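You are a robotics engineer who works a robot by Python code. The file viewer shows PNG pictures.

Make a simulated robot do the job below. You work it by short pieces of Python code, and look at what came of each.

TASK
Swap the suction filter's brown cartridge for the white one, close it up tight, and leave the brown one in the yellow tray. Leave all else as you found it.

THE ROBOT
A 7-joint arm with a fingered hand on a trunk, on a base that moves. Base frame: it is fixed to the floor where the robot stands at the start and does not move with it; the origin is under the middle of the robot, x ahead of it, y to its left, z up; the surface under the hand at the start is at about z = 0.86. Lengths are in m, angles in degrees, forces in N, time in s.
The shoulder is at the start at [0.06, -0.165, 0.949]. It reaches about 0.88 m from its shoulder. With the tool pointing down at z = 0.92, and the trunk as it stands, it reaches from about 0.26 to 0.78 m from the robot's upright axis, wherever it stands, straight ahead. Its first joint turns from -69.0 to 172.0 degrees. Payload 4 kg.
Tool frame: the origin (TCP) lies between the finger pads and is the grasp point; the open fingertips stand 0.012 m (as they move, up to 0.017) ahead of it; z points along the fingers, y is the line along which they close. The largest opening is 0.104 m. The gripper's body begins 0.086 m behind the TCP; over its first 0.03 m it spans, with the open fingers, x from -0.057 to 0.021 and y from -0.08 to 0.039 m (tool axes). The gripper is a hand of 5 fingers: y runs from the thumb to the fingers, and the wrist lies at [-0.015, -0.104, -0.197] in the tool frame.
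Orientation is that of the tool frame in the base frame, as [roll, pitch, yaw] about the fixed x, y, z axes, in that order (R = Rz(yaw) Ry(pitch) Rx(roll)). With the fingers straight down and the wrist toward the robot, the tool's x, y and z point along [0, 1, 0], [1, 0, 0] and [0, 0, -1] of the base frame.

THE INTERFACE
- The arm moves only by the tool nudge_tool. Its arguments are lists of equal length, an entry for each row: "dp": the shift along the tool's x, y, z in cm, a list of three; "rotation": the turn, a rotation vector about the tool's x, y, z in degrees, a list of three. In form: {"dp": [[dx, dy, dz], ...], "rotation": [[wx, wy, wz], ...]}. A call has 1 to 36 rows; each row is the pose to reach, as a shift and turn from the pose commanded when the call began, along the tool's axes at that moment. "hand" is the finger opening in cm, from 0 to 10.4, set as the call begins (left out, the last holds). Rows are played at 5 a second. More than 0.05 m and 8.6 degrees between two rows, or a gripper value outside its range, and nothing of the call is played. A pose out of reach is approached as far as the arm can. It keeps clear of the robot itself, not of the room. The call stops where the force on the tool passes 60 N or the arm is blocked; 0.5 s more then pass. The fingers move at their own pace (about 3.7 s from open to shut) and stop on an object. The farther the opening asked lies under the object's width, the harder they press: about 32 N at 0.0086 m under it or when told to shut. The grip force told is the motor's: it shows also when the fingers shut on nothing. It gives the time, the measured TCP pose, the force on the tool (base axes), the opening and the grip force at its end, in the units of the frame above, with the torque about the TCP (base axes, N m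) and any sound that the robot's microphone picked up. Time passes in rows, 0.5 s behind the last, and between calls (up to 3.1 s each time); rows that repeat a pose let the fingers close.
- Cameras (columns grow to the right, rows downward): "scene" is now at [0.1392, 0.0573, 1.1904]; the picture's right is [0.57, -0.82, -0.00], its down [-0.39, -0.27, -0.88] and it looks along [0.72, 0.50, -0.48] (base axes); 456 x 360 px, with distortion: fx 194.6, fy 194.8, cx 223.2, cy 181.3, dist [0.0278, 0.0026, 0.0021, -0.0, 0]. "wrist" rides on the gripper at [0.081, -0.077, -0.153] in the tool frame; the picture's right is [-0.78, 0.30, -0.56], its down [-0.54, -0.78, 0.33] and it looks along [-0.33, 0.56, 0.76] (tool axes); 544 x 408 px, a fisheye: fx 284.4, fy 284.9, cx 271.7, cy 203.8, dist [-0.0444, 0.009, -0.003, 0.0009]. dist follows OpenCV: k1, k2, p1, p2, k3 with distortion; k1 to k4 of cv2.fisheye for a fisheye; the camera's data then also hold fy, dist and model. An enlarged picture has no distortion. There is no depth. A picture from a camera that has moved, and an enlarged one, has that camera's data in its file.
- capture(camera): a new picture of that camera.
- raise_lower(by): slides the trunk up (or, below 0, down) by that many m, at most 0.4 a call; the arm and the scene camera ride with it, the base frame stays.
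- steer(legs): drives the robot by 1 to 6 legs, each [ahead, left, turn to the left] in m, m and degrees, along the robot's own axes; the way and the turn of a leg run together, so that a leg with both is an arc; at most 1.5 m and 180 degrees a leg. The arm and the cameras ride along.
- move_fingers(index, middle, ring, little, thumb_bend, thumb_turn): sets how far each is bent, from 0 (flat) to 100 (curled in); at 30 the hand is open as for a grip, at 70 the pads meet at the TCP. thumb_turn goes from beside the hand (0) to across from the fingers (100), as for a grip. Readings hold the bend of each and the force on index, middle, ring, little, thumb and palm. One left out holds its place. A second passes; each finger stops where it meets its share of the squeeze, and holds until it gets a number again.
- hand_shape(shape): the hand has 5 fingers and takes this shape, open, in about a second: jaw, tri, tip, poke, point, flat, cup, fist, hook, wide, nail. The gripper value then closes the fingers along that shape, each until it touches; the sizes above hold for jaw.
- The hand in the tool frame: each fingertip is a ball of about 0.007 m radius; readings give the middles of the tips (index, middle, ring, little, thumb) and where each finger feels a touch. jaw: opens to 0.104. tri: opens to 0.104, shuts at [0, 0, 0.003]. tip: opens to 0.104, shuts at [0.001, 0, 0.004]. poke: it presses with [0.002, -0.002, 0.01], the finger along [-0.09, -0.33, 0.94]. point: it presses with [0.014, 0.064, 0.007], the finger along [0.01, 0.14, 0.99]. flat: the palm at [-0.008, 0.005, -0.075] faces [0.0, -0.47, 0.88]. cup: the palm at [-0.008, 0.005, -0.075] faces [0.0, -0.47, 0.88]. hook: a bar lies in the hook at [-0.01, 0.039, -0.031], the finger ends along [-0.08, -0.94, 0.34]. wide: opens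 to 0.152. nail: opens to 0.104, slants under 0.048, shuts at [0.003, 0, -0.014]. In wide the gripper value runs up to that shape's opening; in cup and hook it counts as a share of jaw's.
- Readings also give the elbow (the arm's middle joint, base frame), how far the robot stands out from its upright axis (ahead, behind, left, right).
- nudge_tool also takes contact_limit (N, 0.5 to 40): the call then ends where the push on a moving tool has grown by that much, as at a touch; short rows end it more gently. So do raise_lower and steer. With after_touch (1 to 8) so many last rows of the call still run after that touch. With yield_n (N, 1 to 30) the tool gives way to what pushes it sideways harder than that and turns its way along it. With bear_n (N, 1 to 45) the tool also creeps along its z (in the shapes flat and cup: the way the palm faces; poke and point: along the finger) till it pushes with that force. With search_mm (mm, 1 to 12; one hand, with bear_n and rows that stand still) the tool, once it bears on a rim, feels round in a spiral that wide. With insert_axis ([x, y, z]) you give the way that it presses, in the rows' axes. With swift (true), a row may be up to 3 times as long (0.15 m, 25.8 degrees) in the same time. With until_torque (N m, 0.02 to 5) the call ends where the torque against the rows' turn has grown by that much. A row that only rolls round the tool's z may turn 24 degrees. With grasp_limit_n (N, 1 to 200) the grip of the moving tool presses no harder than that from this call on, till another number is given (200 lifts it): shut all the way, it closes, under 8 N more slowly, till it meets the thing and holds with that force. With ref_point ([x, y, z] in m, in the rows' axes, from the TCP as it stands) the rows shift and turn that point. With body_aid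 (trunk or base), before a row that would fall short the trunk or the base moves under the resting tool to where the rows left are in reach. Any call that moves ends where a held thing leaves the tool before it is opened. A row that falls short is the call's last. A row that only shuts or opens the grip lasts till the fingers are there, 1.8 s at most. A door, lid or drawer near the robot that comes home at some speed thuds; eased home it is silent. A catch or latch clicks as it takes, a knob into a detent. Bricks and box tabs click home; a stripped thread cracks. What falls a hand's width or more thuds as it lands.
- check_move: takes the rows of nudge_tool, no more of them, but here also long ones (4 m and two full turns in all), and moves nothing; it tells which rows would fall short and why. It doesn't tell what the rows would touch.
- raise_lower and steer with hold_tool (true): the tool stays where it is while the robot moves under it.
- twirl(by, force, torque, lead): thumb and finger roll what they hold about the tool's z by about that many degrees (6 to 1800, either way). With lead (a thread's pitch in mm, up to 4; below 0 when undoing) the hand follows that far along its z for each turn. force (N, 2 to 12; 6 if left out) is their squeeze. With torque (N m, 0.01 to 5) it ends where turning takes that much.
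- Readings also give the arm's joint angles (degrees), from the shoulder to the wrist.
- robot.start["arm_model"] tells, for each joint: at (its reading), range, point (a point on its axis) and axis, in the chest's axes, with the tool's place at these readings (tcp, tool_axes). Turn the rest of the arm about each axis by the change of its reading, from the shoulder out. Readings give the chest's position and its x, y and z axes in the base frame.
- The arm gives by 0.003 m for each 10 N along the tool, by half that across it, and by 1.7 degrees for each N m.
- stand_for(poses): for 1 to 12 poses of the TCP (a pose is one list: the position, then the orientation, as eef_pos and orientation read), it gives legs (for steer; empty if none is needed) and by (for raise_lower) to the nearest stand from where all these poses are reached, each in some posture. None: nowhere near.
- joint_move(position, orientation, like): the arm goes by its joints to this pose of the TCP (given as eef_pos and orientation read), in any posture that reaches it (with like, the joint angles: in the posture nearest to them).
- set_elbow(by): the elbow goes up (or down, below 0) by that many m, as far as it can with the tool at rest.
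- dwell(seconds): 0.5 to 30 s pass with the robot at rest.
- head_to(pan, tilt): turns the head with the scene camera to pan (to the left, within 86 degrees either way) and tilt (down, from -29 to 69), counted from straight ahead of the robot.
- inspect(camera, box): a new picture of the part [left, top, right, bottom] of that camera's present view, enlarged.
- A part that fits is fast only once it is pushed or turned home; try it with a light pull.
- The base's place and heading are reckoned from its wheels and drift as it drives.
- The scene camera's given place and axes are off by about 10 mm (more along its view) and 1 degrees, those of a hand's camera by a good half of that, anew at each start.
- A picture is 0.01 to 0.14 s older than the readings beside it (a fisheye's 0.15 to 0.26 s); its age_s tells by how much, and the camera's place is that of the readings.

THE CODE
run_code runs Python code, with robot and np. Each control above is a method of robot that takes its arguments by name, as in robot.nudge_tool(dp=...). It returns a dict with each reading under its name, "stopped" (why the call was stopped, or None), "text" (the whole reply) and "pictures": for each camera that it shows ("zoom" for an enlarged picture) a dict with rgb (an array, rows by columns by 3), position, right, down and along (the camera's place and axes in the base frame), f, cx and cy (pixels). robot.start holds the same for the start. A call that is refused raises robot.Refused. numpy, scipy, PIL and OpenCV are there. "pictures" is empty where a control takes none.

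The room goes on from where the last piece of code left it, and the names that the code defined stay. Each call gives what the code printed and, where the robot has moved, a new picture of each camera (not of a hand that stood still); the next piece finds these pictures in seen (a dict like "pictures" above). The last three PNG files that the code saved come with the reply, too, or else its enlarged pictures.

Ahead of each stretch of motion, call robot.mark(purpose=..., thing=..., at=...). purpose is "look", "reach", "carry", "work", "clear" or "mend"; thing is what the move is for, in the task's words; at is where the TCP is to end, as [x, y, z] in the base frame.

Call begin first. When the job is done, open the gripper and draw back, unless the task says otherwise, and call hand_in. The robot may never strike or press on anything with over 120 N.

Request:
begin()

```text
The code runs in /workdir/runs/start0.
time: 0.0
eef_pos: [0.6222, -0.0845, 1.0865]
orientation: [-179.9, -0.2, 90.0]
contact_force: [-0.7, 0.0, 0.5]
torque: [-0.01, -0.03, 0.01]
width: 0.1036
finger_force: 0.0
shape: jaw
bend: [30.0, 30.0, 30.0, 30.0, 30.0, 97.0]
finger forces: [0.1, 0.0, 0.0, 0.0, 0.1, 0.1]
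fingertips: [[0.006, 0.0571, 0.0026], [-0.0104, 0.0584, 0.0037], [-0.0284, 0.0592, 0.0], [-0.0433, 0.0569, -0.0194], [0.0004, -0.0591, 0.0025]]
joint angles: [115.2, 24.5, -69.1, 68.7, -106.1, 100.6, -139.3]
elbow: [0.3434, -0.2867, 1.0908]
trunk travel left (down, up): [-0.444, 0.466]
robot x, y, heading: [0.0015, -0.0017, -0.1]
stands out: [0.697, 0.24, 0.24, 0.37]
chest position: [0.0029, -0.0021, 0.949]
chest axes: [[1.0, 0.0, -0.003], [0.0, 1.0, 0.0019], [0.003, -0.0019, 1.0]]
head pan, tilt: [34.8, 28.5]
at 0 s; pictures: scene, wrist
```

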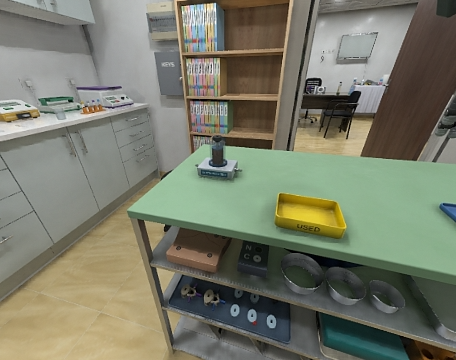

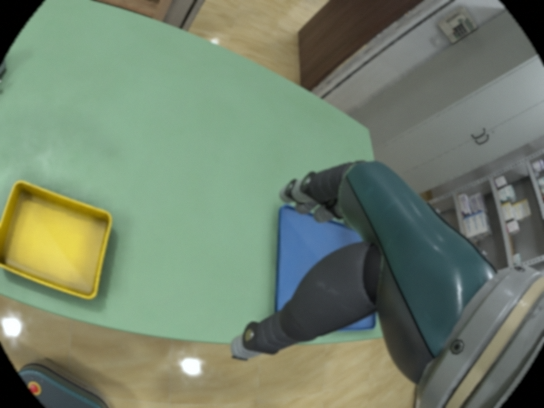

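```python
r=robot.inspect(camera="scene", box=[180,125,256,185])
print(r['text'])
p=r['pictures']['zoom']; print({k:v for k,v in p.items() if k!='rgb'}, p['rgb'].shape)
print(robot.start['arm_model'])
print(robot.start.keys())
```

```text
6.00 times; it has an f, cx and cy of its own
{'position': array([0.1392, 0.0573, 1.1904]), 'right': array([ 0.5713, -0.8208, -0.0033]), 'down': array([-0.3946, -0.2711, -0.878 ]), 'along': array([ 0.7197,  0.5029, -0.4787]), 'f': 1168.4, 'cx': 259.0, 'cy': 337.5, 'age_s': 0.116} (360, 456, 3)
{'at': [115.23, 24.5, -69.09, 68.72, -106.12, 100.58, -139.3], 'range': [[-66.0, 170.0], [-23.0, 147.0], [-147.0, 147.0], [2.0, 144.0], [-164.0, 164.0], [-115.0, 115.0], [-172.0, 172.0]], 'point': [[0.0571, -0.0932, 0.0003], [0.0571, -0.1632, 0.0004], [0.141, -0.2054, 0.0403], [0.3405, -0.2869, 0.1432], [0.4038, -0.2349, 0.2079], [0.5086, -0.0951, 0.3376], [0.5419, -0.0952, 0.2938]], 'axis': [[0.0, -1.0, 0.0019], [0.429, -0.0018, -0.9033], [0.822, -0.4139, 0.3912], [-0.5345, -0.3233, 0.7809], [0.4816, 0.6427, 0.5958], [-0.5188, 0.757, -0.3973], [0.6058, -0.0023, -0.7956]], 'slides': [False, False, False, False, False, False, False], 'tcp': [0.614, -0.0807, 0.1408], 'tool_axes': [[0.0, 1.0, -0.0029], [1.0, 0.0, 0.005], [0.005, -0.0029, -1.0]]}
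dict_keys(['stopped', 'text', 'time', 'eef_pos', 'orientation', 'contact_force', 'torque', 'width', 'finger_force', 'shape', 'bend', 'finger forces', 'fingertips', 'joint angles', 'elbow', 'trunk travel left (down, up)', 'robot x, y, heading', 'stands out', 'chest position', 'chest axes', 'head pan, tilt', 'pictures', 'arm_model'])
at 0 s; pictures: 002_zoom.png
```

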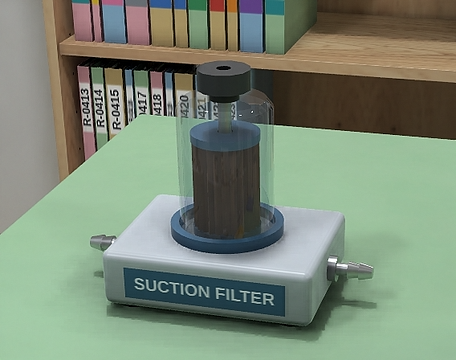

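```python
import pickle, cv2
from PIL import Image
Z={}
Z['f0']=p
Z['s0']=robot.start['pictures']['scene']
Z['w0']=robot.start['pictures']['wrist']
r=robot.inspect(camera="scene", box=[200,130,238,160]); Z['k0']=r['pictures']['zoom']
r=robot.inspect(camera="scene", box=[260,175,360,254]); Z['t0']=r['pictures']['zoom']
def info(p): print({k:(np.round(v,4).tolist() if not isinstance(v,str) else v) for k,v in p.items() if k!='rgb'}, p['rgb'].shape)
info(Z['s0']);info(Z['w0'])
```

```text
{'position': [0.1392, 0.0573, 1.1904], 'right': [0.5713, -0.8208, -0.0033], 'down': [-0.3946, -0.2711, -0.878], 'along': [0.7197, 0.5029, -0.4787], 'f': 194.6, 'cx': 223.2, 'cy': 181.3, 'fy': 194.8, 'dist': [0.0278, 0.0026, 0.0021, -0.0, 0.0], 'model': 'radial', 'age_s': 0.116} (360, 456, 3)
{'position': [0.5452, -0.0036, 1.2382], 'right': [0.2955, -0.7766, 0.5564], 'down': [-0.7776, -0.5339, -0.3322], 'along': [0.555, -0.3345, -0.7616], 'f': 284.4, 'cx': 271.7, 'cy': 203.8, 'fy': 284.9, 'dist': [-0.0444, 0.009, -0.003, 0.0009], 'model': 'fisheye', 'age_s': 0.234} (408, 544, 3)
at 0 s; pictures: 003_zoom.png, 004_zoom.png
```

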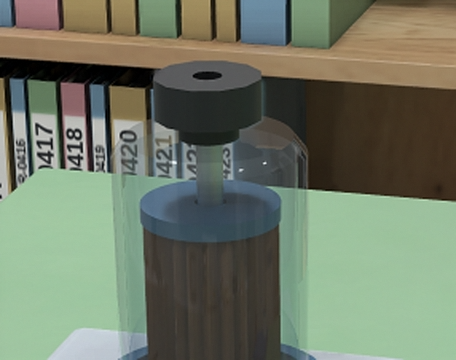

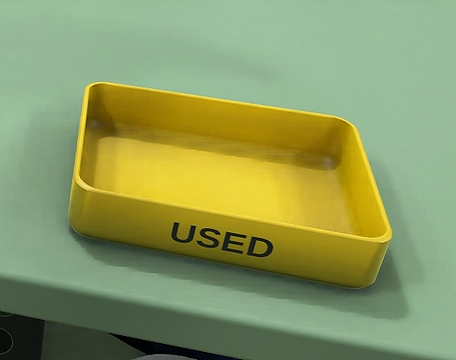

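```python
robot.mark(purpose="look", thing="white cartridge", at=[0.6222,-0.0845,1.0865])
r=robot.head_to(pan=0, tilt=30)
print(r['text'])
Z['s1']=r['pictures']['scene']
```

```text
time: 1.4
eef_pos: [0.6222, -0.0847, 1.0865]
orientation: [-179.9, -0.2, 90.0]
contact_force: [0.6, -0.3, 0.3]
torque: [-0.01, 0.02, 0.01]
width: 0.1036
finger_force: 0.1
shape: jaw
bend: [30.0, 30.0, 30.0, 30.0, 30.0, 97.0]
finger forces: [0.0, 0.0, 0.0, 0.0, 0.0, 0.0]
fingertips: [[0.006, 0.0571, 0.0026], [-0.0104, 0.0584, 0.0037], [-0.0284, 0.0592, 0.0], [-0.0433, 0.0569, -0.0194], [0.0004, -0.0591, 0.0025]]
joint angles: [115.2, 24.5, -69.1, 68.7, -106.1, 100.6, -139.3]
elbow: [0.3434, -0.289, 1.0904]
trunk travel left (down, up): [-0.444, 0.466]
robot x, y, heading: [0.0015, -0.0017, -0.1]
stands out: [0.697, 0.24, 0.24, 0.37]
chest position: [0.0029, -0.0022, 0.949]
chest axes: [[1.0, 0.0, -0.003], [0.0, 1.0, 0.002], [0.003, -0.002, 1.0]]
head pan, tilt: [0.1, 29.9]
Traceback (most recent call last):
  File "code3", line 4, in <module>
    Z['s1']=r['pictures']['scene']
            ~~~~~~~~~~~~~^^^^^^^^^
KeyError: 'scene'
at 1 s; pictures: scene, wrist
```

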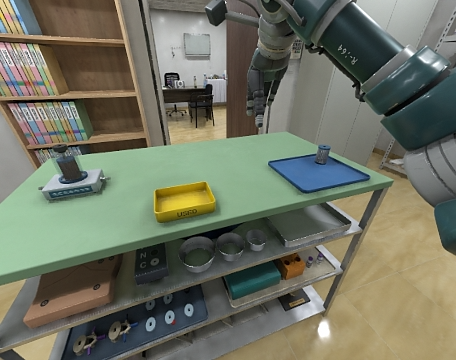

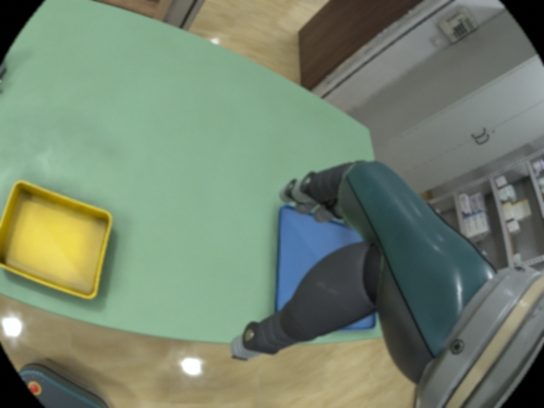

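```python
Z['s1']=seen['scene']; info(Z['s1'])
r=robot.inspect(camera="scene", box=[298,135,348,175]); Z['c1']=r['pictures']['zoom']; info(Z['c1'])
r=robot.inspect(camera="scene", box=[260,120,380,214]); Z['b1']=r['pictures']['zoom']; info(Z['b1'])
r=robot.inspect(camera="scene", box=[32,140,116,206]); Z['f1']=r['pictures']['zoom']; info(Z['f1'])
```

```text
{'position': [0.1571, -0.0021, 1.1877], 'right': [0.0019, -1.0, -0.002], 'down': [-0.5015, 0.0008, -0.8652], 'along': [0.8652, 0.0026, -0.5015], 'f': 194.6, 'cx': 223.2, 'cy': 181.3, 'fy': 194.8, 'dist': [0.0278, 0.0026, 0.0021, -0.0, 0.0], 'model': 'radial', 'age_s': 0.123} (360, 456, 3)
{'position': [0.1571, -0.0021, 1.1877], 'right': [0.0019, -1.0, -0.002], 'down': [-0.5015, 0.0008, -0.8652], 'along': [0.8652, 0.0026, -0.5015], 'f': 1758.3, 'cx': -665.9, 'cy': 416.4, 'age_s': 0.123} (360, 456, 3)
{'position': [0.1571, -0.0021, 1.1877], 'right': [0.0019, -1.0, -0.002], 'down': [-0.5015, 0.0008, -0.8652], 'along': [0.8652, 0.0026, -0.5015], 'f': 746.9, 'cx': -138.0, 'cy': 234.6, 'age_s': 0.123} (360, 456, 3)
{'position': [0.1571, -0.0021, 1.1877], 'right': [0.0019, -1.0, -0.002], 'down': [-0.5015, 0.0008, -0.8652], 'along': [0.8652, 0.0026, -0.5015], 'f': 1072.2, 'cx': 1033.0, 'cy': 225.8, 'age_s': 0.123} (360, 456, 3)
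at 1 s; pictures: 007_zoom.png, 008_zoom.png, 009_zoom.png
```

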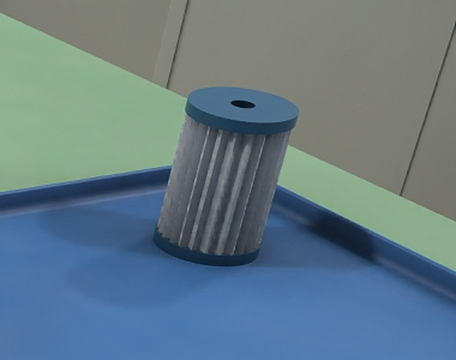

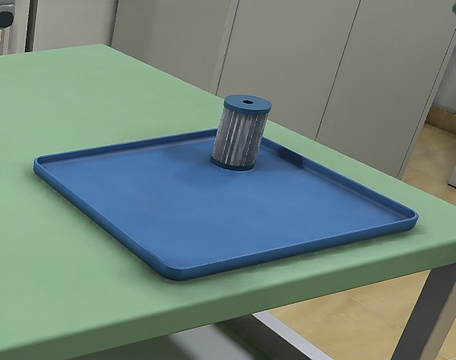

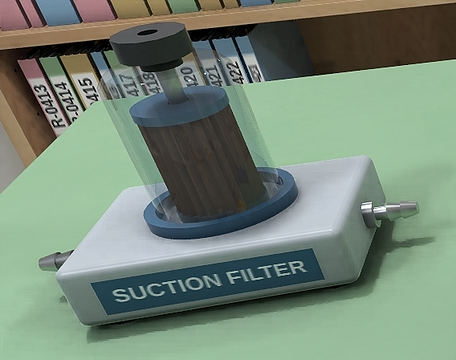

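```python
from scipy.spatial.transform import Rotation as Rot
def ray(p,u,v):
    if p.get('model')=='fisheye':
        K=np.array([[p['f'],0,p['cx']],[0,p['fy'],p['cy']],[0,0,1.]])
        x,y=cv2.fisheye.undistortPoints(np.array([[[u,v]]],float),K,np.array(p['dist'],float))[0,0]
    elif p.get('model')=='radial':
        K=np.array([[p['f'],0,p['cx']],[0,p['fy'],p['cy']],[0,0,1.]])
        x,y=cv2.undistortPoints(np.array([[[u,v]]],float),K,np.array(p['dist'],float))[0,0]
    else:
        x=(u-p['cx'])/p['f']; y=(v-p['cy'])/p['f']
    d=np.array(p['along'])+x*np.array(p['right'])+y*np.array(p['down'])
    return np.array(p['position'],float), d/np.linalg.norm(d)
def onz(p,u,v,z):
    o,d=ray(p,u,v); return o+d*(z-o[2])/d[2]
def proj(p,X):
    X=np.atleast_2d(np.array(X,float))-np.array(p['position'])
    C=np.stack([X@np.array(p['right']),X@np.array(p['down']),X@np.array(p['along'])],1)
    if p.get('model')=='fisheye':
        K=np.array([[p['f'],0,p['cx']],[0,p['fy'],p['cy']],[0,0,1.]])
        return cv2.fisheye.projectPoints(C[None],np.zeros(3),np.zeros(3),K,np.array(p['dist'],float))[0][0]
    if p.get('model')=='radial':
        K=np.array([[p['f'],0,p['cx']],[0,p['fy'],p['cy']],[0,0,1.]])
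        return cv2.projectPoints(C,np.zeros(3),np.zeros(3),K,np.array(p['dist'],float))[0][:,0]
    return np.stack([p['cx']+p['f']*C[:,0]/C[:,2],p['cy']+p['f']*C[:,1]/C[:,2]],1)
def tri(obs):
    A=np.zeros((3,3));b=np.zeros(3)
    for p,u,v in obs:
        o,d=ray(p,u,v);M=np.eye(3)-np.outer(d,d);A+=M;b+=M@o
    X=np.linalg.solve(A,b)
    return X,[np.round(proj(p,X)[0]-[u,v],1) for p,u,v in obs]
def onaxis(p,u,v,xy):
    o,d=ray(p,u,v); t=(np.array(xy)-o[:2])@d[:2]/(d[:2]@d[:2]); return o+t*d
np.set_printoptions(precision=4,suppress=True)
print('base bottom corners f0',onz(Z['f0'],106,303,.86),onz(Z['f0'],308,328,.86),onz(Z['f0'],345,262,.86))
print('base bottom corners f1',onz(Z['f1'],84,329,.86),onz(Z['f1'],356,288,.86))
print('knob top tri',tri([(Z['f0'],223,66.5),(Z['f1'],147.5,32)]))
print('cart', onz(Z['c1'],205,247,.863))
print('blue tray',[onz(Z['b1'],*q,.872) for q in [(32,159),(172,272),(422,216),(255,128)]])
print('yellow',[onz(Z['t0'],*q,.86) for q in [(68,234),(375,292)]])
print('table',[onz(Z['s1'],*q,.86) for q in [(0,274),(394,180),(286,132),(50,157)]],[onz(Z['s0'],*q,.86) for q in [(127,210),(203,145)]])
```

```text
base bottom corners f0 [0.6188 0.509  0.86  ] [0.6623 0.387  0.86  ] [0.7553 0.4173 0.86  ]
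base bottom corners f1 [0.6153 0.4969 0.86  ] [0.6542 0.3754 0.86  ]
knob top tri (array([0.7507, 0.5129, 0.9763]), [array([-0.2,  3.3]), array([-1.1, -3.7])])
cart [ 0.8655 -0.3839  0.863 ]
blue tray [array([ 0.8553, -0.1736,  0.872 ]), array([ 0.6436, -0.2407,  0.872 ]), array([ 0.7336, -0.492 ,  0.872 ]), array([ 0.9381, -0.4382,  0.872 ])]
yellow [array([0.5168, 0.167 , 0.86  ]), array([0.5634, 0.0243, 0.86  ])]
table [array([0.3913, 0.4025, 0.86  ]), array([ 0.7322, -0.5676,  0.86  ]), array([ 1.3036, -0.3708,  0.86  ]), array([0.9292, 0.7261, 0.86  ])] [array([0.3479, 0.5303, 0.86  ]), array([0.9097, 0.7276, 0.86  ])]
at 1 s; pictures: none, as the robot has not moved
```

```python
from scipy.optimize import least_squares
AM=robot.start['arm_model']
q0=np.array(AM['at']);PT=np.array(AM['point']);AX=np.array(AM['axis']);AX/=np.linalg.norm(AX,axis=1)[:,None];RG=np.array(AM['range'])
TA=np.array(AM['tool_axes']).T
def fk(q):
    R=np.eye(3);t=np.zeros(3);pts=[]
    for i in range(7):
        pts.append(R@PT[i]+t)
        Ri=Rot.from_rotvec(AX[i]*np.radians(q[i]-q0[i])).as_matrix()
        ti=PT[i]-Ri@PT[i]
        t=R@ti+t;R=R@Ri
    return R@np.array(AM['tcp'])+t,R@TA,np.array(pts)
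def Rdown(yaw): return Rot.from_euler('xyz',[180,0,yaw],degrees=True).as_matrix()
def ik(P,R,stand,qi=q0):
    x,y,h,zc=stand;Rc=Rot.from_euler('z',h,degrees=True).as_matrix()
    Pc=Rc.T@(np.array(P)-[x,y,zc]);Rr=Rc.T@R
    mid=RG.mean(1);half=(RG[:,1]-RG[:,0])/2
    def f(q):
        p,Rq,_=fk(q)
        return np.r_[(p-Pc)*100,Rot.from_matrix(Rq@Rr.T).as_rotvec()*30,0.15*((q-mid)/half)**3]
    s=least_squares(f,qi,bounds=(RG[:,0],RG[:,1]))
    return s.x,np.linalg.norm(s.fun[:6]),Rc@fk(s.x)[2][3]+[x,y,zc]
n=np.array([0.945,0.327]);t=np.array([-0.327,0.945])
F=np.array([0.685,0.46]);C=np.array([0.866,-0.384]);Y=np.array([0.59,0.11])
for nn,tt,h,zc in [(0.19,-0.05,19,1.15),(0.19,-0.08,35,1.15),(0.19,-0.08,35,1.10)]:
    xy=nn*n+tt*t;st=(xy[0],xy[1],h,zc);print(st)
    for name,P,yaws in [('F',[*F,0.99],[120,140,160]),('Fup',[*F,1.10],[120,140,160]),('C',[*C,0.91],[60,80,100]),('Y',[*Y,0.91],[100,120,140])]:
        for yw in yaws:
            q,e,el=ik(P,Rdown(yw),st);print('  ',name,yw,np.round(q),round(e,2),el)
```

```text
(np.float64(0.1959), np.float64(0.014880000000000004), 19, 1.15)
   F 120 [  99.  -13.  -98.   58. -110.   69. -114.] 0.0 [0.5765 0.0755 1.2018]
   F 140 [  98.   -8.  -96.   60. -104.   59. -136.] 0.0 [0.593  0.0519 1.1961]
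   F 160 [  95.   -6.  -91.   57.  -94.   55. -165.] 0.0 [0.6005 0.0424 1.1798]
   Fup 120 [ 110.  -15.  -94.   51.  -99.   74. -122.] 0.0 [0.5548 0.0796 1.262 ]
   Fup 140 [ 108.  -10.  -91.   53.  -94.   66. -143.] 0.0 [0.5743 0.0575 1.2534]
   Fup 160 [ 104.   -9.  -85.   50.  -87.   64. -170.] 0.0 [0.584  0.0525 1.234 ]
   C 60 [  66.   85.  -72.   84. -122.   62. -123.] 0.0 [ 0.4587 -0.4235  1.137 ]
   C 80 [  58.   87.  -64.   81. -108.   51. -150.] 0.0 [ 0.4454 -0.4301  1.1403]
   C 100 [ 137.   87. -147.   81.  -94.   43. -172.] 2.75 [ 0.442  -0.4317  1.1586]
   Y 100 [ 105.   33. -114.  138. -128.   86.  -61.] 0.0 [ 0.6298 -0.1894  1.2176]
   Y 120 [  92.   45. -102.  140. -135.   80.  -90.] 0.0 [ 0.6171 -0.2526  1.1546]
   Y 140 [  83.   53.  -93.  138. -131.   67. -118.] 0.0 [ 0.5951 -0.294   1.1239]
(np.float64(0.20571), np.float64(-0.013469999999999996), 35, 1.15)
   F 120 [ 101.    4. -102.   68. -111.   72. -105.] 0.0 [0.6214 0.0758 1.2137]
   F 140 [  99.    9.  -99.   70. -108.   62. -126.] 0.0 [0.6394 0.0503 1.2039]
   F 160 [  97.   12.  -95.   68.  -98.   55. -154.] 0.0 [0.6491 0.0364 1.1887]
   Fup 120 [ 111.    2.  -99.   61. -101.   77. -114.] 0.0 [0.6019 0.0752 1.2714]
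   Fup 140 [ 109.    7.  -95.   64.  -98.   69. -134.] 0.0 [0.6228 0.0521 1.2585]
   Fup 160 [ 105.   10.  -89.   62.  -91.   65. -160.] 0.0 [0.6354 0.043  1.2373]
   C 60 [  18.  116.  -56.   93. -107.   36. -104.] 0.0 [ 0.5016 -0.3883  1.2802]
   C 80 [  28.  115.  -65.   90.  -91.   25. -141.] 0.0 [ 0.4834 -0.4035  1.267 ]
   C 100 [  72.  111.  -88.   89.  -90.   38. -172.] 2.22 [ 0.4498 -0.4371  1.1841]
   Y 100 [ 105.   45. -117.  144. -127.   93.  -54.] 0.0 [ 0.6783 -0.1615  1.2088]
   Y 120 [  67.   57.  -76.  144. -138.   95.  -94.] 1.06 [ 0.6569 -0.2325  1.0765]
   Y 140 [  54.   64.  -62.  144. -134.   80. -120.] 0.62 [ 0.6302 -0.2801  1.0618]
(np.float64(0.20571), np.float64(-0.013469999999999996), 35, 1.1)
   F 120 [ 106.    3. -100.   66. -106.   74. -109.] 0.0 [0.6146 0.0744 1.1913]
   F 140 [ 104.    9.  -97.   69. -103.   65. -130.] 0.0 [0.6338 0.0498 1.1796]
   F 160 [ 100.   11.  -92.   66.  -95.   60. -156.] 0.0 [0.6448 0.0377 1.1608]
   Fup 120 [ 115.   -0.  -98.   55.  -97.   80. -119.] 0.0 [0.5872 0.0791 1.2434]
   Fup 140 [ 113.    5.  -93.   59.  -94.   72. -139.] 0.0 [0.6097 0.0573 1.2309]
   Fup 160 [ 108.    7.  -86.   56.  -88.   70. -163.] 0.0 [0.6231 0.0509 1.2097]
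   C 60 [  28.  117.  -56.   94. -103.   44. -113.] 0.0 [ 0.4771 -0.401   1.2298]
   C 80 [  43.  116.  -66.   91.  -91.   38. -147.] 0.0 [ 0.4572 -0.4194  1.2037]
   C 100 [  73.  113.  -80.   90.  -90.   46. -172.] 2.49 [ 0.4418 -0.4391  1.1382]
   Y 100 [ 113.   47. -112.  144. -116.   94.  -58.] 0.27 [ 0.6688 -0.1739  1.1916]
   Y 120 [  78.   57.  -75.  144. -126.   98.  -94.] 1.35 [ 0.6664 -0.2244  1.0639]
   Y 140 [  62.   63.  -57.  144. -123.   86. -121.] 0.92 [ 0.6418 -0.2684  1.0307]
at 1 s; pictures: none, as the robot has not moved
```

```python
for nn,tt,h,zc in [(0.15,-0.02,22,1.10),(0.16,0.02,22,1.10),(0.17,0.06,19,1.10)]:
    xy=nn*n+tt*t;st=(xy[0],xy[1],h,zc);print(np.array(st))
    for name,P,yaws in [('F',[*F,0.94],[110,125]),('Fup',[*F,1.10],[110,125]),('C',[*C,0.91],[60,75]),('Y',[*Y,0.91],[100,120])]:
        for yw in yaws:
            q,e,el=ik(P,Rdown(yw),st);print('  ',name,yw,np.round(q),round(e,2),el)
```

```text
[ 0.1483  0.0302 22.      1.1   ]
   F 110 [  99.  -10.  -99.   53. -111.   72. -110.] 0.0 [0.5377 0.0945 1.1503]
   F 125 [  98.   -5.  -98.   57. -108.   64. -124.] 0.0 [0.5525 0.0722 1.1479]
   Fup 110 [ 113.  -15.  -95.   37.  -98.   80. -125.] 0.0 [0.4971 0.112  1.2272]
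   Fup 125 [ 112.  -10.  -92.   43.  -95.   74. -137.] 0.0 [0.5167 0.0888 1.226 ]
   C 60 [  82.   82.  -80.   71. -117.   65. -134.] 0.0 [ 0.45   -0.384   1.0957]
   C 75 [  78.   84.  -76.   69. -107.   58. -154.] 0.0 [ 0.4413 -0.3895  1.0946]
   Y 100 [ 107.   47. -107.  135. -121.   86.  -76.] 0.0 [ 0.5709 -0.227   1.1682]
   Y 120 [  96.   56.  -95.  136. -124.   77. -103.] 0.0 [ 0.5555 -0.2718  1.1219]
[ 0.1447  0.0712 22.      1.1   ]
   F 110 [ 101.   -1. -101.   66. -111.   72. -105.] 0.0 [0.5575 0.0924 1.1628]
   F 125 [ 100.    3.  -99.   69. -109.   64. -120.] 0.0 [0.5689 0.0702 1.1568]
   Fup 110 [ 115.   -5.  -97.   53.  -97.   80. -119.] 0.0 [0.523  0.1017 1.2434]
   Fup 125 [ 114.   -1.  -94.   57.  -94.   74. -133.] 0.0 [0.5382 0.0809 1.2362]
   C 60 [  83.   82.  -80.   63. -114.   62. -142.] 0.0 [ 0.4476 -0.3421  1.0962]
   C 75 [  80.   83.  -76.   60. -103.   57. -163.] 0.0 [ 0.4418 -0.3458  1.0947]
   Y 100 [ 103.   56. -103.  139. -123.   87.  -83.] 0.0 [ 0.5461 -0.2365  1.1429]
   Y 120 [  91.   65.  -90.  139. -123.   76. -110.] 0.0 [ 0.5214 -0.2755  1.1049]
[ 0.141   0.1123 19.      1.1   ]
   F 110 [ 102.    2. -101.   73. -111.   71. -104.] 0.0 [0.5608 0.0927 1.1693]
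   F 125 [ 101.    6.  -99.   75. -109.   64. -119.] 0.0 [0.5699 0.0703 1.1611]
   Fup 110 [ 117.   -1.  -97.   62.  -96.   79. -117.] 0.0 [0.5275 0.0994 1.2516]
   Fup 125 [ 114.    3.  -93.   64.  -94.   73. -132.] 0.0 [0.5409 0.0794 1.2409]
   C 60 [  88.   76.  -86.   52. -109.   58. -150.] 0.0 [ 0.4511 -0.297   1.0995]
   C 75 [ 100.   76. -104.   49.  -90.   52. -172.] 0.22 [ 0.4471 -0.2995  1.1134]
   Y 100 [  98.   62.  -98.  140. -125.   85.  -91.] 0.0 [ 0.5078 -0.2425  1.1247]
   Y 120 [  87.   70.  -86.  139. -121.   73. -117.] 0.0 [ 0.4784 -0.2744  1.0965]
at 1 s; pictures: none, as the robot has not moved
```

```python
robot.mark(purpose="reach", thing="suction filter's knob", at=[0.685,0.46,1.0])
r=robot.steer(legs=[[0.156,0.045,22]]); print(r['text'])
r=robot.raise_lower(by=0.15,hold_tool=True); print(r['text'])
r=robot.head_to(pan=15,tilt=36); print(r['text'])
```

```text
time: 3.4
eef_pos: [0.7505, 0.2315, 1.0859]
orientation: [-179.8, -0.1, 112.2]
contact_force: [-0.1, -0.4, 0.7]
torque: [0.02, 0.01, 0.01]
width: 0.1036
finger_force: 0.0
shape: jaw
bend: [30.0, 30.0, 30.0, 30.0, 30.0, 97.0]
finger forces: [0.1, 0.0, 0.0, 0.0, 0.1, 0.0]
fingertips: [[0.006, 0.0571, 0.0026], [-0.0104, 0.0584, 0.0037], [-0.0284, 0.0592, 0.0], [-0.0433, 0.0569, -0.0194], [0.0004, -0.0591, 0.0025]]
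joint angles: [115.2, 24.5, -69.1, 68.6, -106.1, 100.6, -139.3]
elbow: [0.5715, -0.0633, 1.09]
trunk travel left (down, up): [-0.444, 0.466]
robot x, y, heading: [0.1429, 0.0758, 22.1]
stands out: [0.697, 0.24, 0.24, 0.37]
chest position: [0.1471, 0.0727, 0.9491]
chest axes: [[0.925, 0.3799, -0.0033], [-0.3798, 0.925, 0.0018], [0.0037, -0.0004, 1.0]]
head pan, tilt: [0.1, 29.9]
time: 6.2
eef_pos: [0.7507, 0.2299, 1.085]
orientation: [-179.9, -0.1, 112.2]
contact_force: [-0.7, -0.9, -0.6]
torque: [-0.02, -0.01, 0.01]
width: 0.1036
finger_force: 0.0
shape: jaw
bend: [30.0, 30.0, 30.0, 30.0, 30.0, 97.0]
finger forces: [0.1, 0.1, 0.0, 0.0, 0.0, 0.0]
fingertips: [[0.006, 0.0571, 0.0026], [-0.0104, 0.0584, 0.0037], [-0.0284, 0.0592, 0.0], [-0.0433, 0.0569, -0.0194], [0.0004, -0.0591, 0.0025]]
joint angles: [100.2, 34.2, -72.8, 90.4, -111.9, 91.4, -127.4]
elbow: [0.5933, -0.11, 1.1574]
trunk travel left (down, up): [-0.594, 0.316]
robot x, y, heading: [0.1432, 0.076, 22.1]
stands out: [0.697, 0.24, 0.24, 0.419]
chest position: [0.1479, 0.0716, 1.0996]
chest axes: [[0.925, 0.3799, -0.0029], [-0.3799, 0.925, 0.0022], [0.0036, -0.0009, 1.0]]
head pan, tilt: [0.1, 29.9]
time: 7.4
eef_pos: [0.7516, 0.2306, 1.0841]
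orientation: [-179.9, -0.1, 112.2]
contact_force: [1.3, -0.4, -0.3]
torque: [0.03, 0.02, -0.02]
width: 0.1036
finger_force: 0.0
shape: jaw
bend: [30.0, 30.0, 30.0, 30.0, 30.0, 97.0]
finger forces: [0.0, 0.1, 0.1, 0.0, 0.0, 0.0]
fingertips: [[0.006, 0.0571, 0.0026], [-0.0104, 0.0584, 0.0037], [-0.0284, 0.0592, 0.0], [-0.0433, 0.0569, -0.0194], [0.0004, -0.0591, 0.0025]]
joint angles: [100.3, 34.1, -72.7, 90.3, -111.9, 91.5, -127.5]
elbow: [0.5933, -0.11, 1.1574]
trunk travel left (down, up): [-0.594, 0.316]
robot x, y, heading: [0.1432, 0.076, 22.1]
stands out: [0.697, 0.24, 0.24, 0.418]
chest position: [0.148, 0.0716, 1.0995]
chest axes: [[0.925, 0.3799, -0.003], [-0.3799, 0.925, 0.0022], [0.0036, -0.0009, 1.0]]
head pan, tilt: [15.0, 36.0]
at 7 s; pictures: scene, wrist
```

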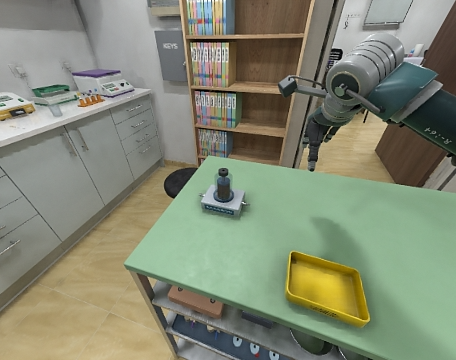

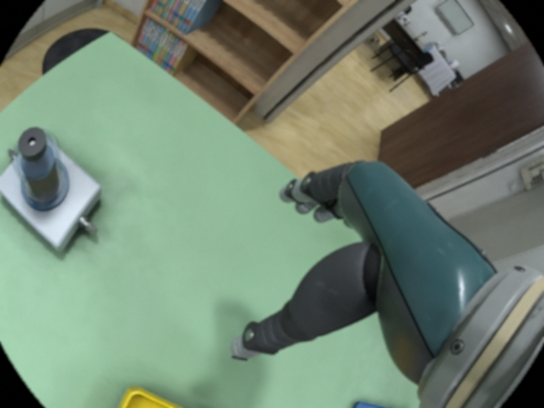

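```python
last=r
Z['s2']=seen['scene'];Z['w2']=seen['wrist']
def zoom(cam,c,w,name=None):
    W,H=(456,360) if cam=='scene' else (544,408)
    h=w*H/W
    l=int(round(min(max(c[0]-w/2,0),W-w)));tp=int(round(min(max(c[1]-h/2,0),H-h)))
    p=robot.inspect(camera=cam,box=[l,tp,l+int(w),tp+int(round(h))])['pictures']['zoom']
    if name: Z[name]=p
    return p
info(zoom('scene',(224,192),76,'f2'))
info(zoom('wrist',(60,185),180,'wf2'))
info(zoom('scene',(320,145),76,'h2'))
```

```text
{'position': [0.2747, 0.1513, 1.3272], 'right': [0.6064, -0.7951, -0.0029], 'down': [-0.4709, -0.3562, -0.8071], 'along': [0.6407, 0.4908, -0.5904], 'f': 1168.4, 'cx': 223.1, 'cy': 115.9, 'age_s': 0.107} (360, 456, 3)
{'position': [0.6507, 0.2757, 1.2391], 'right': [0.5695, -0.6057, 0.5558], 'down': [-0.5154, -0.7898, -0.3326], 'along': [0.6404, -0.0971, -0.7619], 'f': 417.6, 'cx': 684.3, 'cy': 320.6, 'age_s': 0.224} (544, 544, 3)
{'position': [0.2747, 0.1513, 1.3272], 'right': [0.6064, -0.7951, -0.0029], 'down': [-0.4709, -0.3562, -0.8071], 'along': [0.6407, 0.4908, -0.5904], 'f': 1172.3, 'cx': -348.8, 'cy': 397.5, 'age_s': 0.107} (360, 456, 3)
at 7 s; pictures: 014_zoom.png, 015_zoom.png, 016_zoom.png
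```

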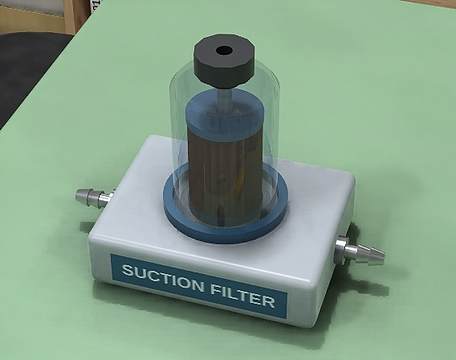

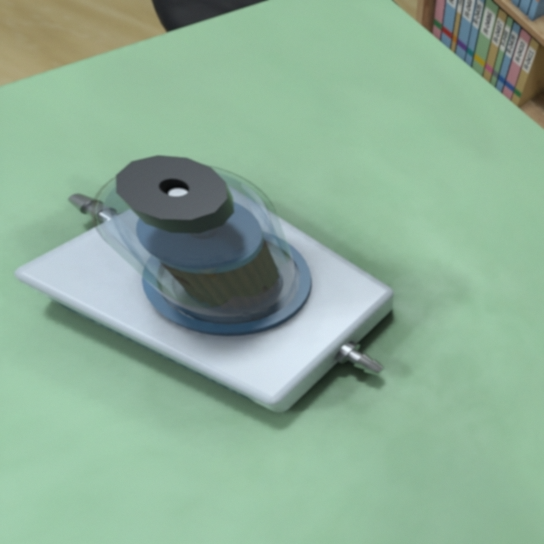

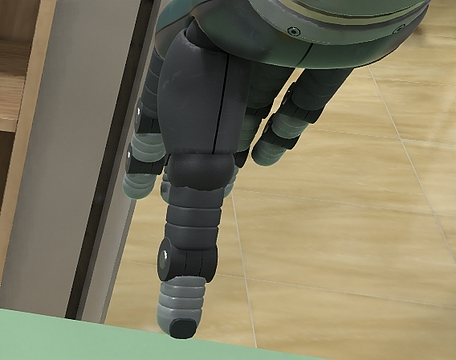

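```python
print('knob',tri([(Z['f2'],224,50.5),(Z['wf2'],174,187)]))
print('knob',tri([(Z['f2'],224,50.5),(Z['wf2'],174,187),(Z['f0'],223,66.5),(Z['f1'],147.5,32)]))
print('barb R',tri([(Z['f2'],384,259),(Z['wf2'],379,368)]))
print('barb L',tri([(Z['f2'],77,195),(Z['wf2'],72,199)]))
def pose(r): return np.array(r['eef_pos']),Rot.from_euler('xyz',r['orientation'],degrees=True).as_matrix()
def overlay(p,pts,fn,s=2,rad=None,curves=()):
    im=cv2.resize(p['rgb'],None,fx=s,fy=s,interpolation=cv2.INTER_CUBIC).copy()
    for X in pts:
        u,v=proj(p,X)[0]
        rr=3 if rad is None else int(rad*p['f']*s/((np.array(X)-p['position'])@p['along']))
        cv2.circle(im,(int((u+.5)*s),int((v+.5)*s)),rr,(255,0,0),1)
        cv2.circle(im,(int((u+.5)*s),int((v+.5)*s)),1,(255,0,0),-1)
    for c in curves:
        uv=(proj(p,c)+.5)*s-.5
        for u,v in uv: cv2.circle(im,(int(round(u)),int(round(v))),1,(255,40,40),-1)
    Image.fromarray(im).save(fn)
P,R=pose(last)
tips=[P+R@np.array(x) for x in last['fingertips']]
overlay(Z['h2'],tips,'a.png',rad=0.007)
zoom('wrist',(280,270),280,'wh2')
overlay(Z['wh2'],tips,'b.png',rad=0.007)
```

```text
knob (array([0.6689, 0.4446, 1.0021]), [array([12.7, 10.5]), array([-20.8, -18.2])])
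knob (array([0.6677, 0.4446, 1.0047]), [array([11.2,  7.2]), array([-27.5, -21.2]), array([9. , 6.3]), array([-7.5, -1.4])])
barb R (array([0.6961, 0.3566, 0.8925]), [array([13.4,  4.6]), array([-10.5,  -6.4])])
barb L (array([0.6385, 0.5298, 0.8844]), [array([10.3,  8.9]), array([-16.6, -12.7])])
at 7 s; pictures: a.png, b.png
```

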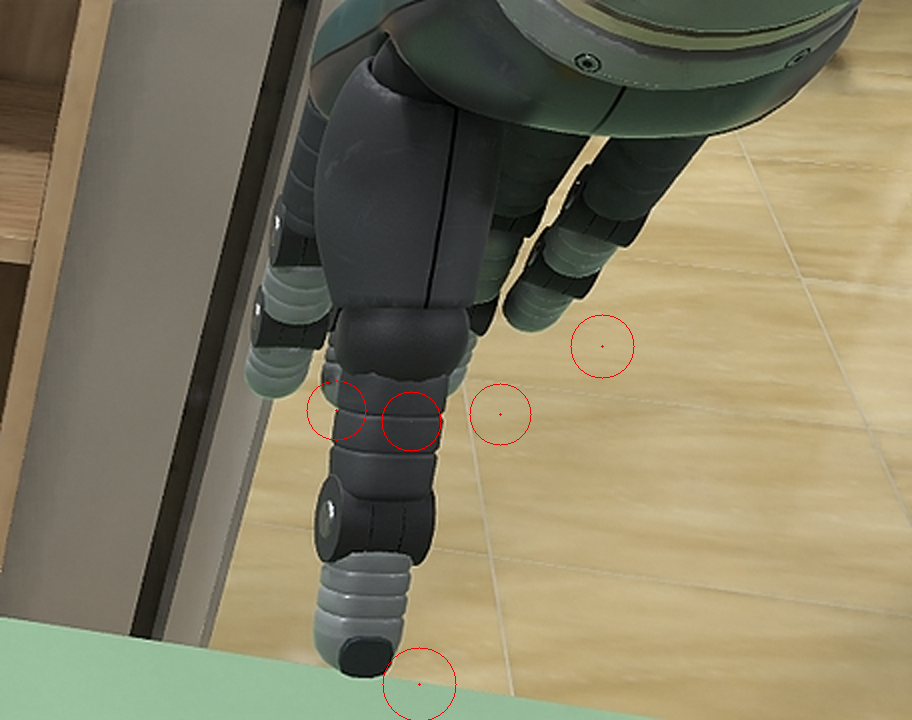

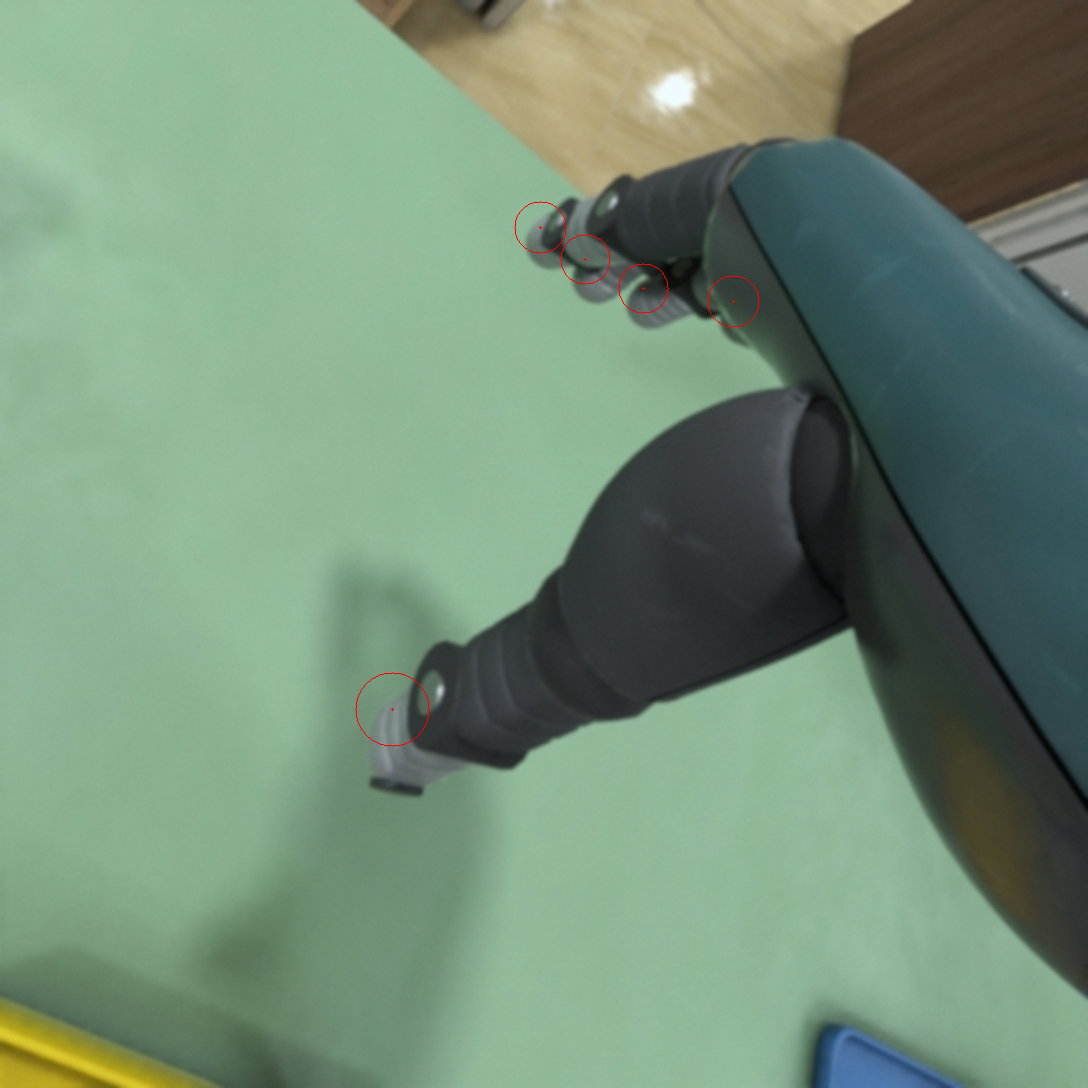

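```python
OBS=[] # (picname,u,v,landmark or 3D point,sigma_px)
CAM={}  # picname-> 's'/'w'
OLD={'f0','s0','w0','k0','t0','s1','c1','b1','f1'}
def camtype(nm): return 'w' if nm.startswith('w') else 's'
CAL=np.zeros(15)
def corr(nm,cal=None):
    cal=CAL if cal is None else cal
    p=dict(Z[nm]);c=cal[0:6] if camtype(nm)=='s' else cal[6:12]
    M=np.array([p['right'],p['down'],p['along']]).T
    pos=np.array(p['position'])+M@c[:3];M=M@Rot.from_rotvec(c[3:]).as_matrix()
    if nm in OLD:
        Rz=Rot.from_rotvec([0,0,cal[14]]).as_matrix();pos=Rz@pos+[cal[12],cal[13],0];M=Rz@M
    p['position']=pos;p['right'],p['down'],p['along']=M.T
    return p
LM={}
def BA(verbose=True):
    global CAL,LM
    names=sorted({o[3] for o in OBS if isinstance(o[3],str)})
    X0=[tri([(corr(o[0]),o[1],o[2]) for o in OBS if isinstance(o[3],str) and o[3]==k])[0] for k in names]
    sig=np.array([.006,.006,.01,.012,.012,.012,.004,.004,.006,.008,.008,.008,.004,.004,.006])
    def f(x):
        cal=x[:15];L=dict(zip(names,x[15:].reshape(-1,3)));pc={}
        res=[cal/sig]
        for nm,u,v,k,s in OBS:
            if nm not in pc: pc[nm]=corr(nm,cal)
            res.append((proj(pc[nm],L[k] if isinstance(k,str) else k)[0]-[u,v])/s)
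        return np.concatenate(res)
    s=least_squares(f,np.r_[CAL,np.ravel(X0)],loss='soft_l1',f_scale=2,x_scale=0.01)
    CAL=s.x[:15];LM=dict(zip(names,s.x[15:].reshape(-1,3)))
    sd=np.sqrt(np.diag(np.linalg.inv(s.jac.T@s.jac)))
    print('cal',CAL,'\nsd ',sd[:15])
    for k,e in zip(names,sd[15:].reshape(-1,3)): print(k,LM[k],e)
    if verbose:
        for o,e in zip(OBS,s.fun[15:].reshape(-1,2)):
            if np.abs(e).max()>1.5: print('  ',o[0],o[3],np.round(e*o[4],1))
for i,(u,v,s) in {0:(276,369,2),1:(350,378,3),2:(438,368,3),3:(534,302,2),4:(358,635,3)}.items(): OBS.append(('h2',u/2-.25,v/2-.25,tips[i],s))
for i,(u,v,s) in {0:(551,243,1.5),1:(596,278,1.5),2:(651,303,1.5),4:(407,745,4)}.items(): OBS.append(('wh2',u/2-.25,v/2-.25,tips[i],s))
for o in [('f2',224,50.5,'knob'),('wf2',174,187,'knob'),('f0',223,66.5,'knob'),('f1',147.5,32,'knob'),
          ('f2',384,259,'bR'),('wf2',379,368,'bR'),('f0',372,272,'bR'),('f1',416,208,'bR'),
          ('f2',77,195,'bL'),('wf2',72,199,'bL'),('f0',91,241,'bL'),('f1',40,264,'bL')]: OBS.append((*o,2))
for o in [('s2',208.5,155.5,'tFL'),('w2',110,31,'tFL'),('s0',203,145,'tFL'),('s2',123.5,263.5,'tNL'),('s0',127,210,'tNL'),('s1',286,132,'tFR'),('w0',369,129,'tFR')]: OBS.append((*o,1))
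BA()
```

```text
cal [ 0.0046  0.0047 -0.0073 -0.0067  0.0078  0.0119 -0.0021 -0.0045  0.0011
 -0.0001 -0.0026 -0.0018 -0.0031 -0.0009  0.0016] 
sd  [0.0035 0.0026 0.0017 0.0053 0.005  0.0023 0.0012 0.0015 0.002  0.0066
 0.0049 0.0051 0.0029 0.003  0.0038]
bL [0.6404 0.5287 0.8791] [0.0024 0.0025 0.0032]
bR [0.7013 0.3558 0.8775] [0.0024 0.0014 0.0029]
knob [0.6713 0.4418 0.9986] [0.002  0.0017 0.0023]
tFL [0.9128 0.7174 0.8522] [0.0083 0.0096 0.0086]
tFR [ 1.2773 -0.3849  0.8527] [0.0331 0.0154 0.0144]
tNL [0.3421 0.519  0.8583] [0.0031 0.0083 0.0081]
at 7 s; pictures: none, as the robot has not moved
```

```python
from scipy.spatial.transform import Slerp
def brief(r):
    print({k:r.get(k) for k in ['stopped','time','eef_pos','orientation','contact_force','torque','width','finger_force','finger forces']})
    for l in r['text'].splitlines():
        if not any(l.startswith(k) for k in ['time','eef_pos','orientation','contact_force','torque:','width','finger_force','finger forces','shape','bend','elbow','trunk','robot x','stands','chest','head pan']): print('   ',l)
def rows_for(pts,Rs,base=None):
    P,R=pose(last) if base is None else base
    dp=[(R.T@(np.array(p)-P)*100).tolist() for p in pts]
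    ro=[Rot.from_matrix(R.T@Q).as_rotvec(degrees=True).tolist() for Q in Rs]
    return dp,ro
def path(way,R1=None,step=0.035,rc=0.04,nmin=2):
    P,R=pose(last);R1=R if R1 is None else R1
    W=[P]+[np.array(w,float) for w in way];D=[W[0]]
    for i in range(1,len(W)-1):
        a,b,c=W[i-1],W[i],W[i+1];la,lc=np.linalg.norm(a-b),np.linalg.norm(c-b)
        s=b+(a-b)/la*min(rc,la/2);e=b+(c-b)/lc*min(rc,lc/2)
        for u in np.linspace(0,1,15): D.append((1-u)**2*s+2*u*(1-u)*b+u*u*e)
    D.append(W[-1]);D=np.array(D);S=np.r_[0,np.cumsum(np.linalg.norm(np.diff(D,axis=0),axis=1))]
    ang=np.degrees(Rot.from_matrix(R.T@R1).magnitude())
    N=int(min(36,max(nmin,np.ceil(1.3*S[-1]/step),np.ceil(1.3*ang/7))))
    u=(np.arange(N)+.5)/N;v=np.minimum(1,np.minimum(u,1-u)/0.22+0.1);s=np.cumsum(v)/v.sum();s=np.minimum(s,1)
    pts=np.stack([np.interp(s*S[-1],S,D[:,k]) for k in range(3)],1)
    Rs=Slerp([0,1],Rot.from_matrix([R,R1]))(s).as_matrix()
    return rows_for(pts,Rs)
def go(way,R1=None,step=0.035,rc=0.04,nmin=2,**kw):
    global last
    dp,ro=path(way,R1,step,rc,nmin)
    last=robot.nudge_tool(dp=dp,rotation=ro,**kw);brief(last);return last
RF=Rdown(112)
dp,ro=path([[0.671,0.442,1.07],[0.671,0.442,1.035]],RF)
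print(robot.check_move(dp=dp,rotation=ro)['text'])
robot.mark(purpose="reach", thing="suction filter's knob", at=[0.671,0.442,0.996])
last=robot.hand_shape(shape="tip");brief(last)
go([[0.671,0.442,1.07],[0.671,0.442,1.035]],RF,hand=5.6)
```

```text
every row is in reach
fingertips at the last pose, as now bent (base frame): [[0.719, 0.469, 1.034], [0.727, 0.454, 1.033], [0.733, 0.438, 1.037], [0.737, 0.424, 1.056], [0.613, 0.42, 1.035]]
{'stopped': None, 'time': 8.3, 'eef_pos': [0.7515, 0.2305, 1.0842], 'orientation': [-179.9, -0.1, 112.2], 'contact_force': [0.4, 0.0, 0.7], 'torque': [-0.04, 0.02, -0.01], 'width': 0.1034, 'finger_force': 0.0, 'finger forces': [0.0, 0.1, 0.0, 0.1, 0.1, 0.1]}
    fingertips: [[0.0014, 0.0583, 0.0033], [-0.0093, -0.004, -0.0462], [-0.0242, -0.0074, -0.0527], [-0.037, -0.0087, -0.0573], [0.0004, -0.0591, 0.0025]]
    joint angles: [100.3, 34.1, -72.7, 90.3, -111.9, 91.5, -127.5]
{'stopped': None, 'time': 11.6, 'eef_pos': [0.6679, 0.4416, 1.0377], 'orientation': [-179.9, -0.1, 112.2], 'contact_force': [0.1, 0.5, 0.6], 'torque': [0.01, 0.03, -0.01], 'width': 0.054, 'finger_force': 0.1, 'finger forces': [0.0, 0.0, 0.1, 0.1, 0.1, 0.1]}
    fingertips: [[-0.0002, 0.0341, 0.0033], [-0.0087, -0.0044, -0.0472], [-0.0248, -0.0072, -0.0564], [-0.036, -0.0081, -0.0616], [0.0006, -0.0353, 0.0028]]
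    joint angles: [100.2, 2.5, -80.2, 71.5, -118.1, 88.9, -113.1]
    joints allow a turn about the tool's z of: [60.0, -50.0]
at 12 s; pictures: scene, wrist
```

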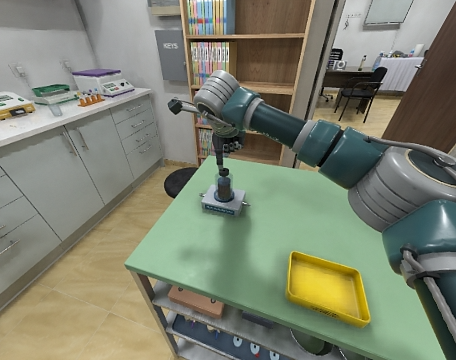

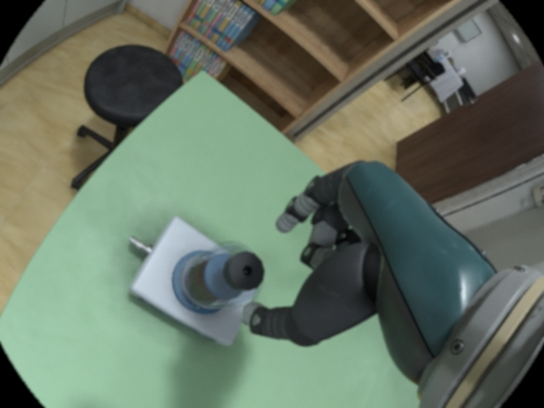

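```python
Z['s3']=seen['scene'];Z['w3']=seen['wrist']
rr=robot.capture(camera='wrist');print(rr.keys(),rr['text']);info(rr['pictures']['wrist']);info(last['pictures']['wrist']);info(Z['s3'])
print(last['text'])
zoom('scene',(224,180),76,'f3')
zoom('wrist',(220,275),200,'wf3')
P,R=pose(last)
tips=[P+R@np.array(x) for x in last['fingertips']]
overlay(corr('f3'),[tips[0],tips[4],LM['knob']],'a.png',rad=0.007)
overlay(corr('wf3'),[tips[0],tips[4],LM['knob']],'b.png',rad=0.007)
```

```text
dict_keys(['stopped', 'text', 'taken', 'pictures']) taken
{'position': [0.5668, 0.4863, 1.1896], 'right': [0.5689, -0.6063, 0.5557], 'down': [-0.5159, -0.7893, -0.333], 'along': [0.6404, -0.0972, -0.7618], 'f': 284.4, 'cx': 271.7, 'cy': 203.8, 'fy': 284.9, 'dist': [-0.0444, 0.009, -0.003, 0.0009], 'model': 'fisheye', 'age_s': 0.23} (408, 544, 3)
Traceback (most recent call last):
  File "code13", line 2, in <module>
    rr=robot.capture(camera='wrist');print(rr.keys(),rr['text']);info(rr['pictures']['wrist']);info(last['pictures']['wrist']);info(Z['s3'])
                                                                                                    ~~~~~~~~~~~~~~~~^^^^^^^^^
KeyError: 'wrist'
at 12 s; pictures: none, as the robot has not moved
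```

```python
info(Z['s3']);print(last['text'])
zoom('scene',(224,180),76,'f3')
zoom('wrist',(220,275),200,'wf3')
P,R=pose(last)
tips=[P+R@np.array(x) for x in last['fingertips']]
overlay(corr('f3'),[tips[0],tips[4],LM['knob']],'a.png',rad=0.007)
overlay(corr('wf3'),[tips[0],tips[4],LM['knob']],'b.png',rad=0.007)
```

```text
{'position': [0.2741, 0.1533, 1.3271], 'right': [0.6065, -0.7951, -0.0015], 'down': [-0.4705, -0.3575, -0.8067], 'along': [0.6409, 0.49, -0.5909], 'f': 194.6, 'cx': 223.2, 'cy': 181.3, 'fy': 194.8, 'dist': [0.0278, 0.0026, 0.0021, -0.0, 0.0], 'model': 'radial', 'age_s': 0.113} (360, 456, 3)
time: 11.6
eef_pos: [0.6679, 0.4416, 1.0377]
orientation: [-179.9, -0.1, 112.2]
contact_force: [0.1, 0.5, 0.6]
torque: [0.01, 0.03, -0.01]
width: 0.054
finger_force: 0.1
shape: tip
bend: [49.0, 93.0, 95.0, 96.0, 50.0, 100.0]
finger forces: [0.0, 0.0, 0.1, 0.1, 0.1, 0.1]
fingertips: [[-0.0002, 0.0341, 0.0033], [-0.0087, -0.0044, -0.0472], [-0.0248, -0.0072, -0.0564], [-0.036, -0.0081, -0.0616], [0.0006, -0.0353, 0.0028]]
joint angles: [100.2, 2.5, -80.2, 71.5, -118.1, 88.9, -113.1]
elbow: [0.5701, 0.0763, 1.1617]
joints allow a turn about the tool's z of: [60.0, -50.0]
trunk travel left (down, up): [-0.594, 0.316]
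robot x, y, heading: [0.1432, 0.076, 22.1]
stands out: [0.68, 0.24, 0.24, 0.24]
chest position: [0.1486, 0.0736, 1.0998]
chest axes: [[0.925, 0.3799, -0.0032], [-0.3799, 0.925, 0.0006], [0.0032, 0.0006, 1.0]]
head pan, tilt: [15.0, 36.1]
at 12 s; pictures: a.png, b.png
```

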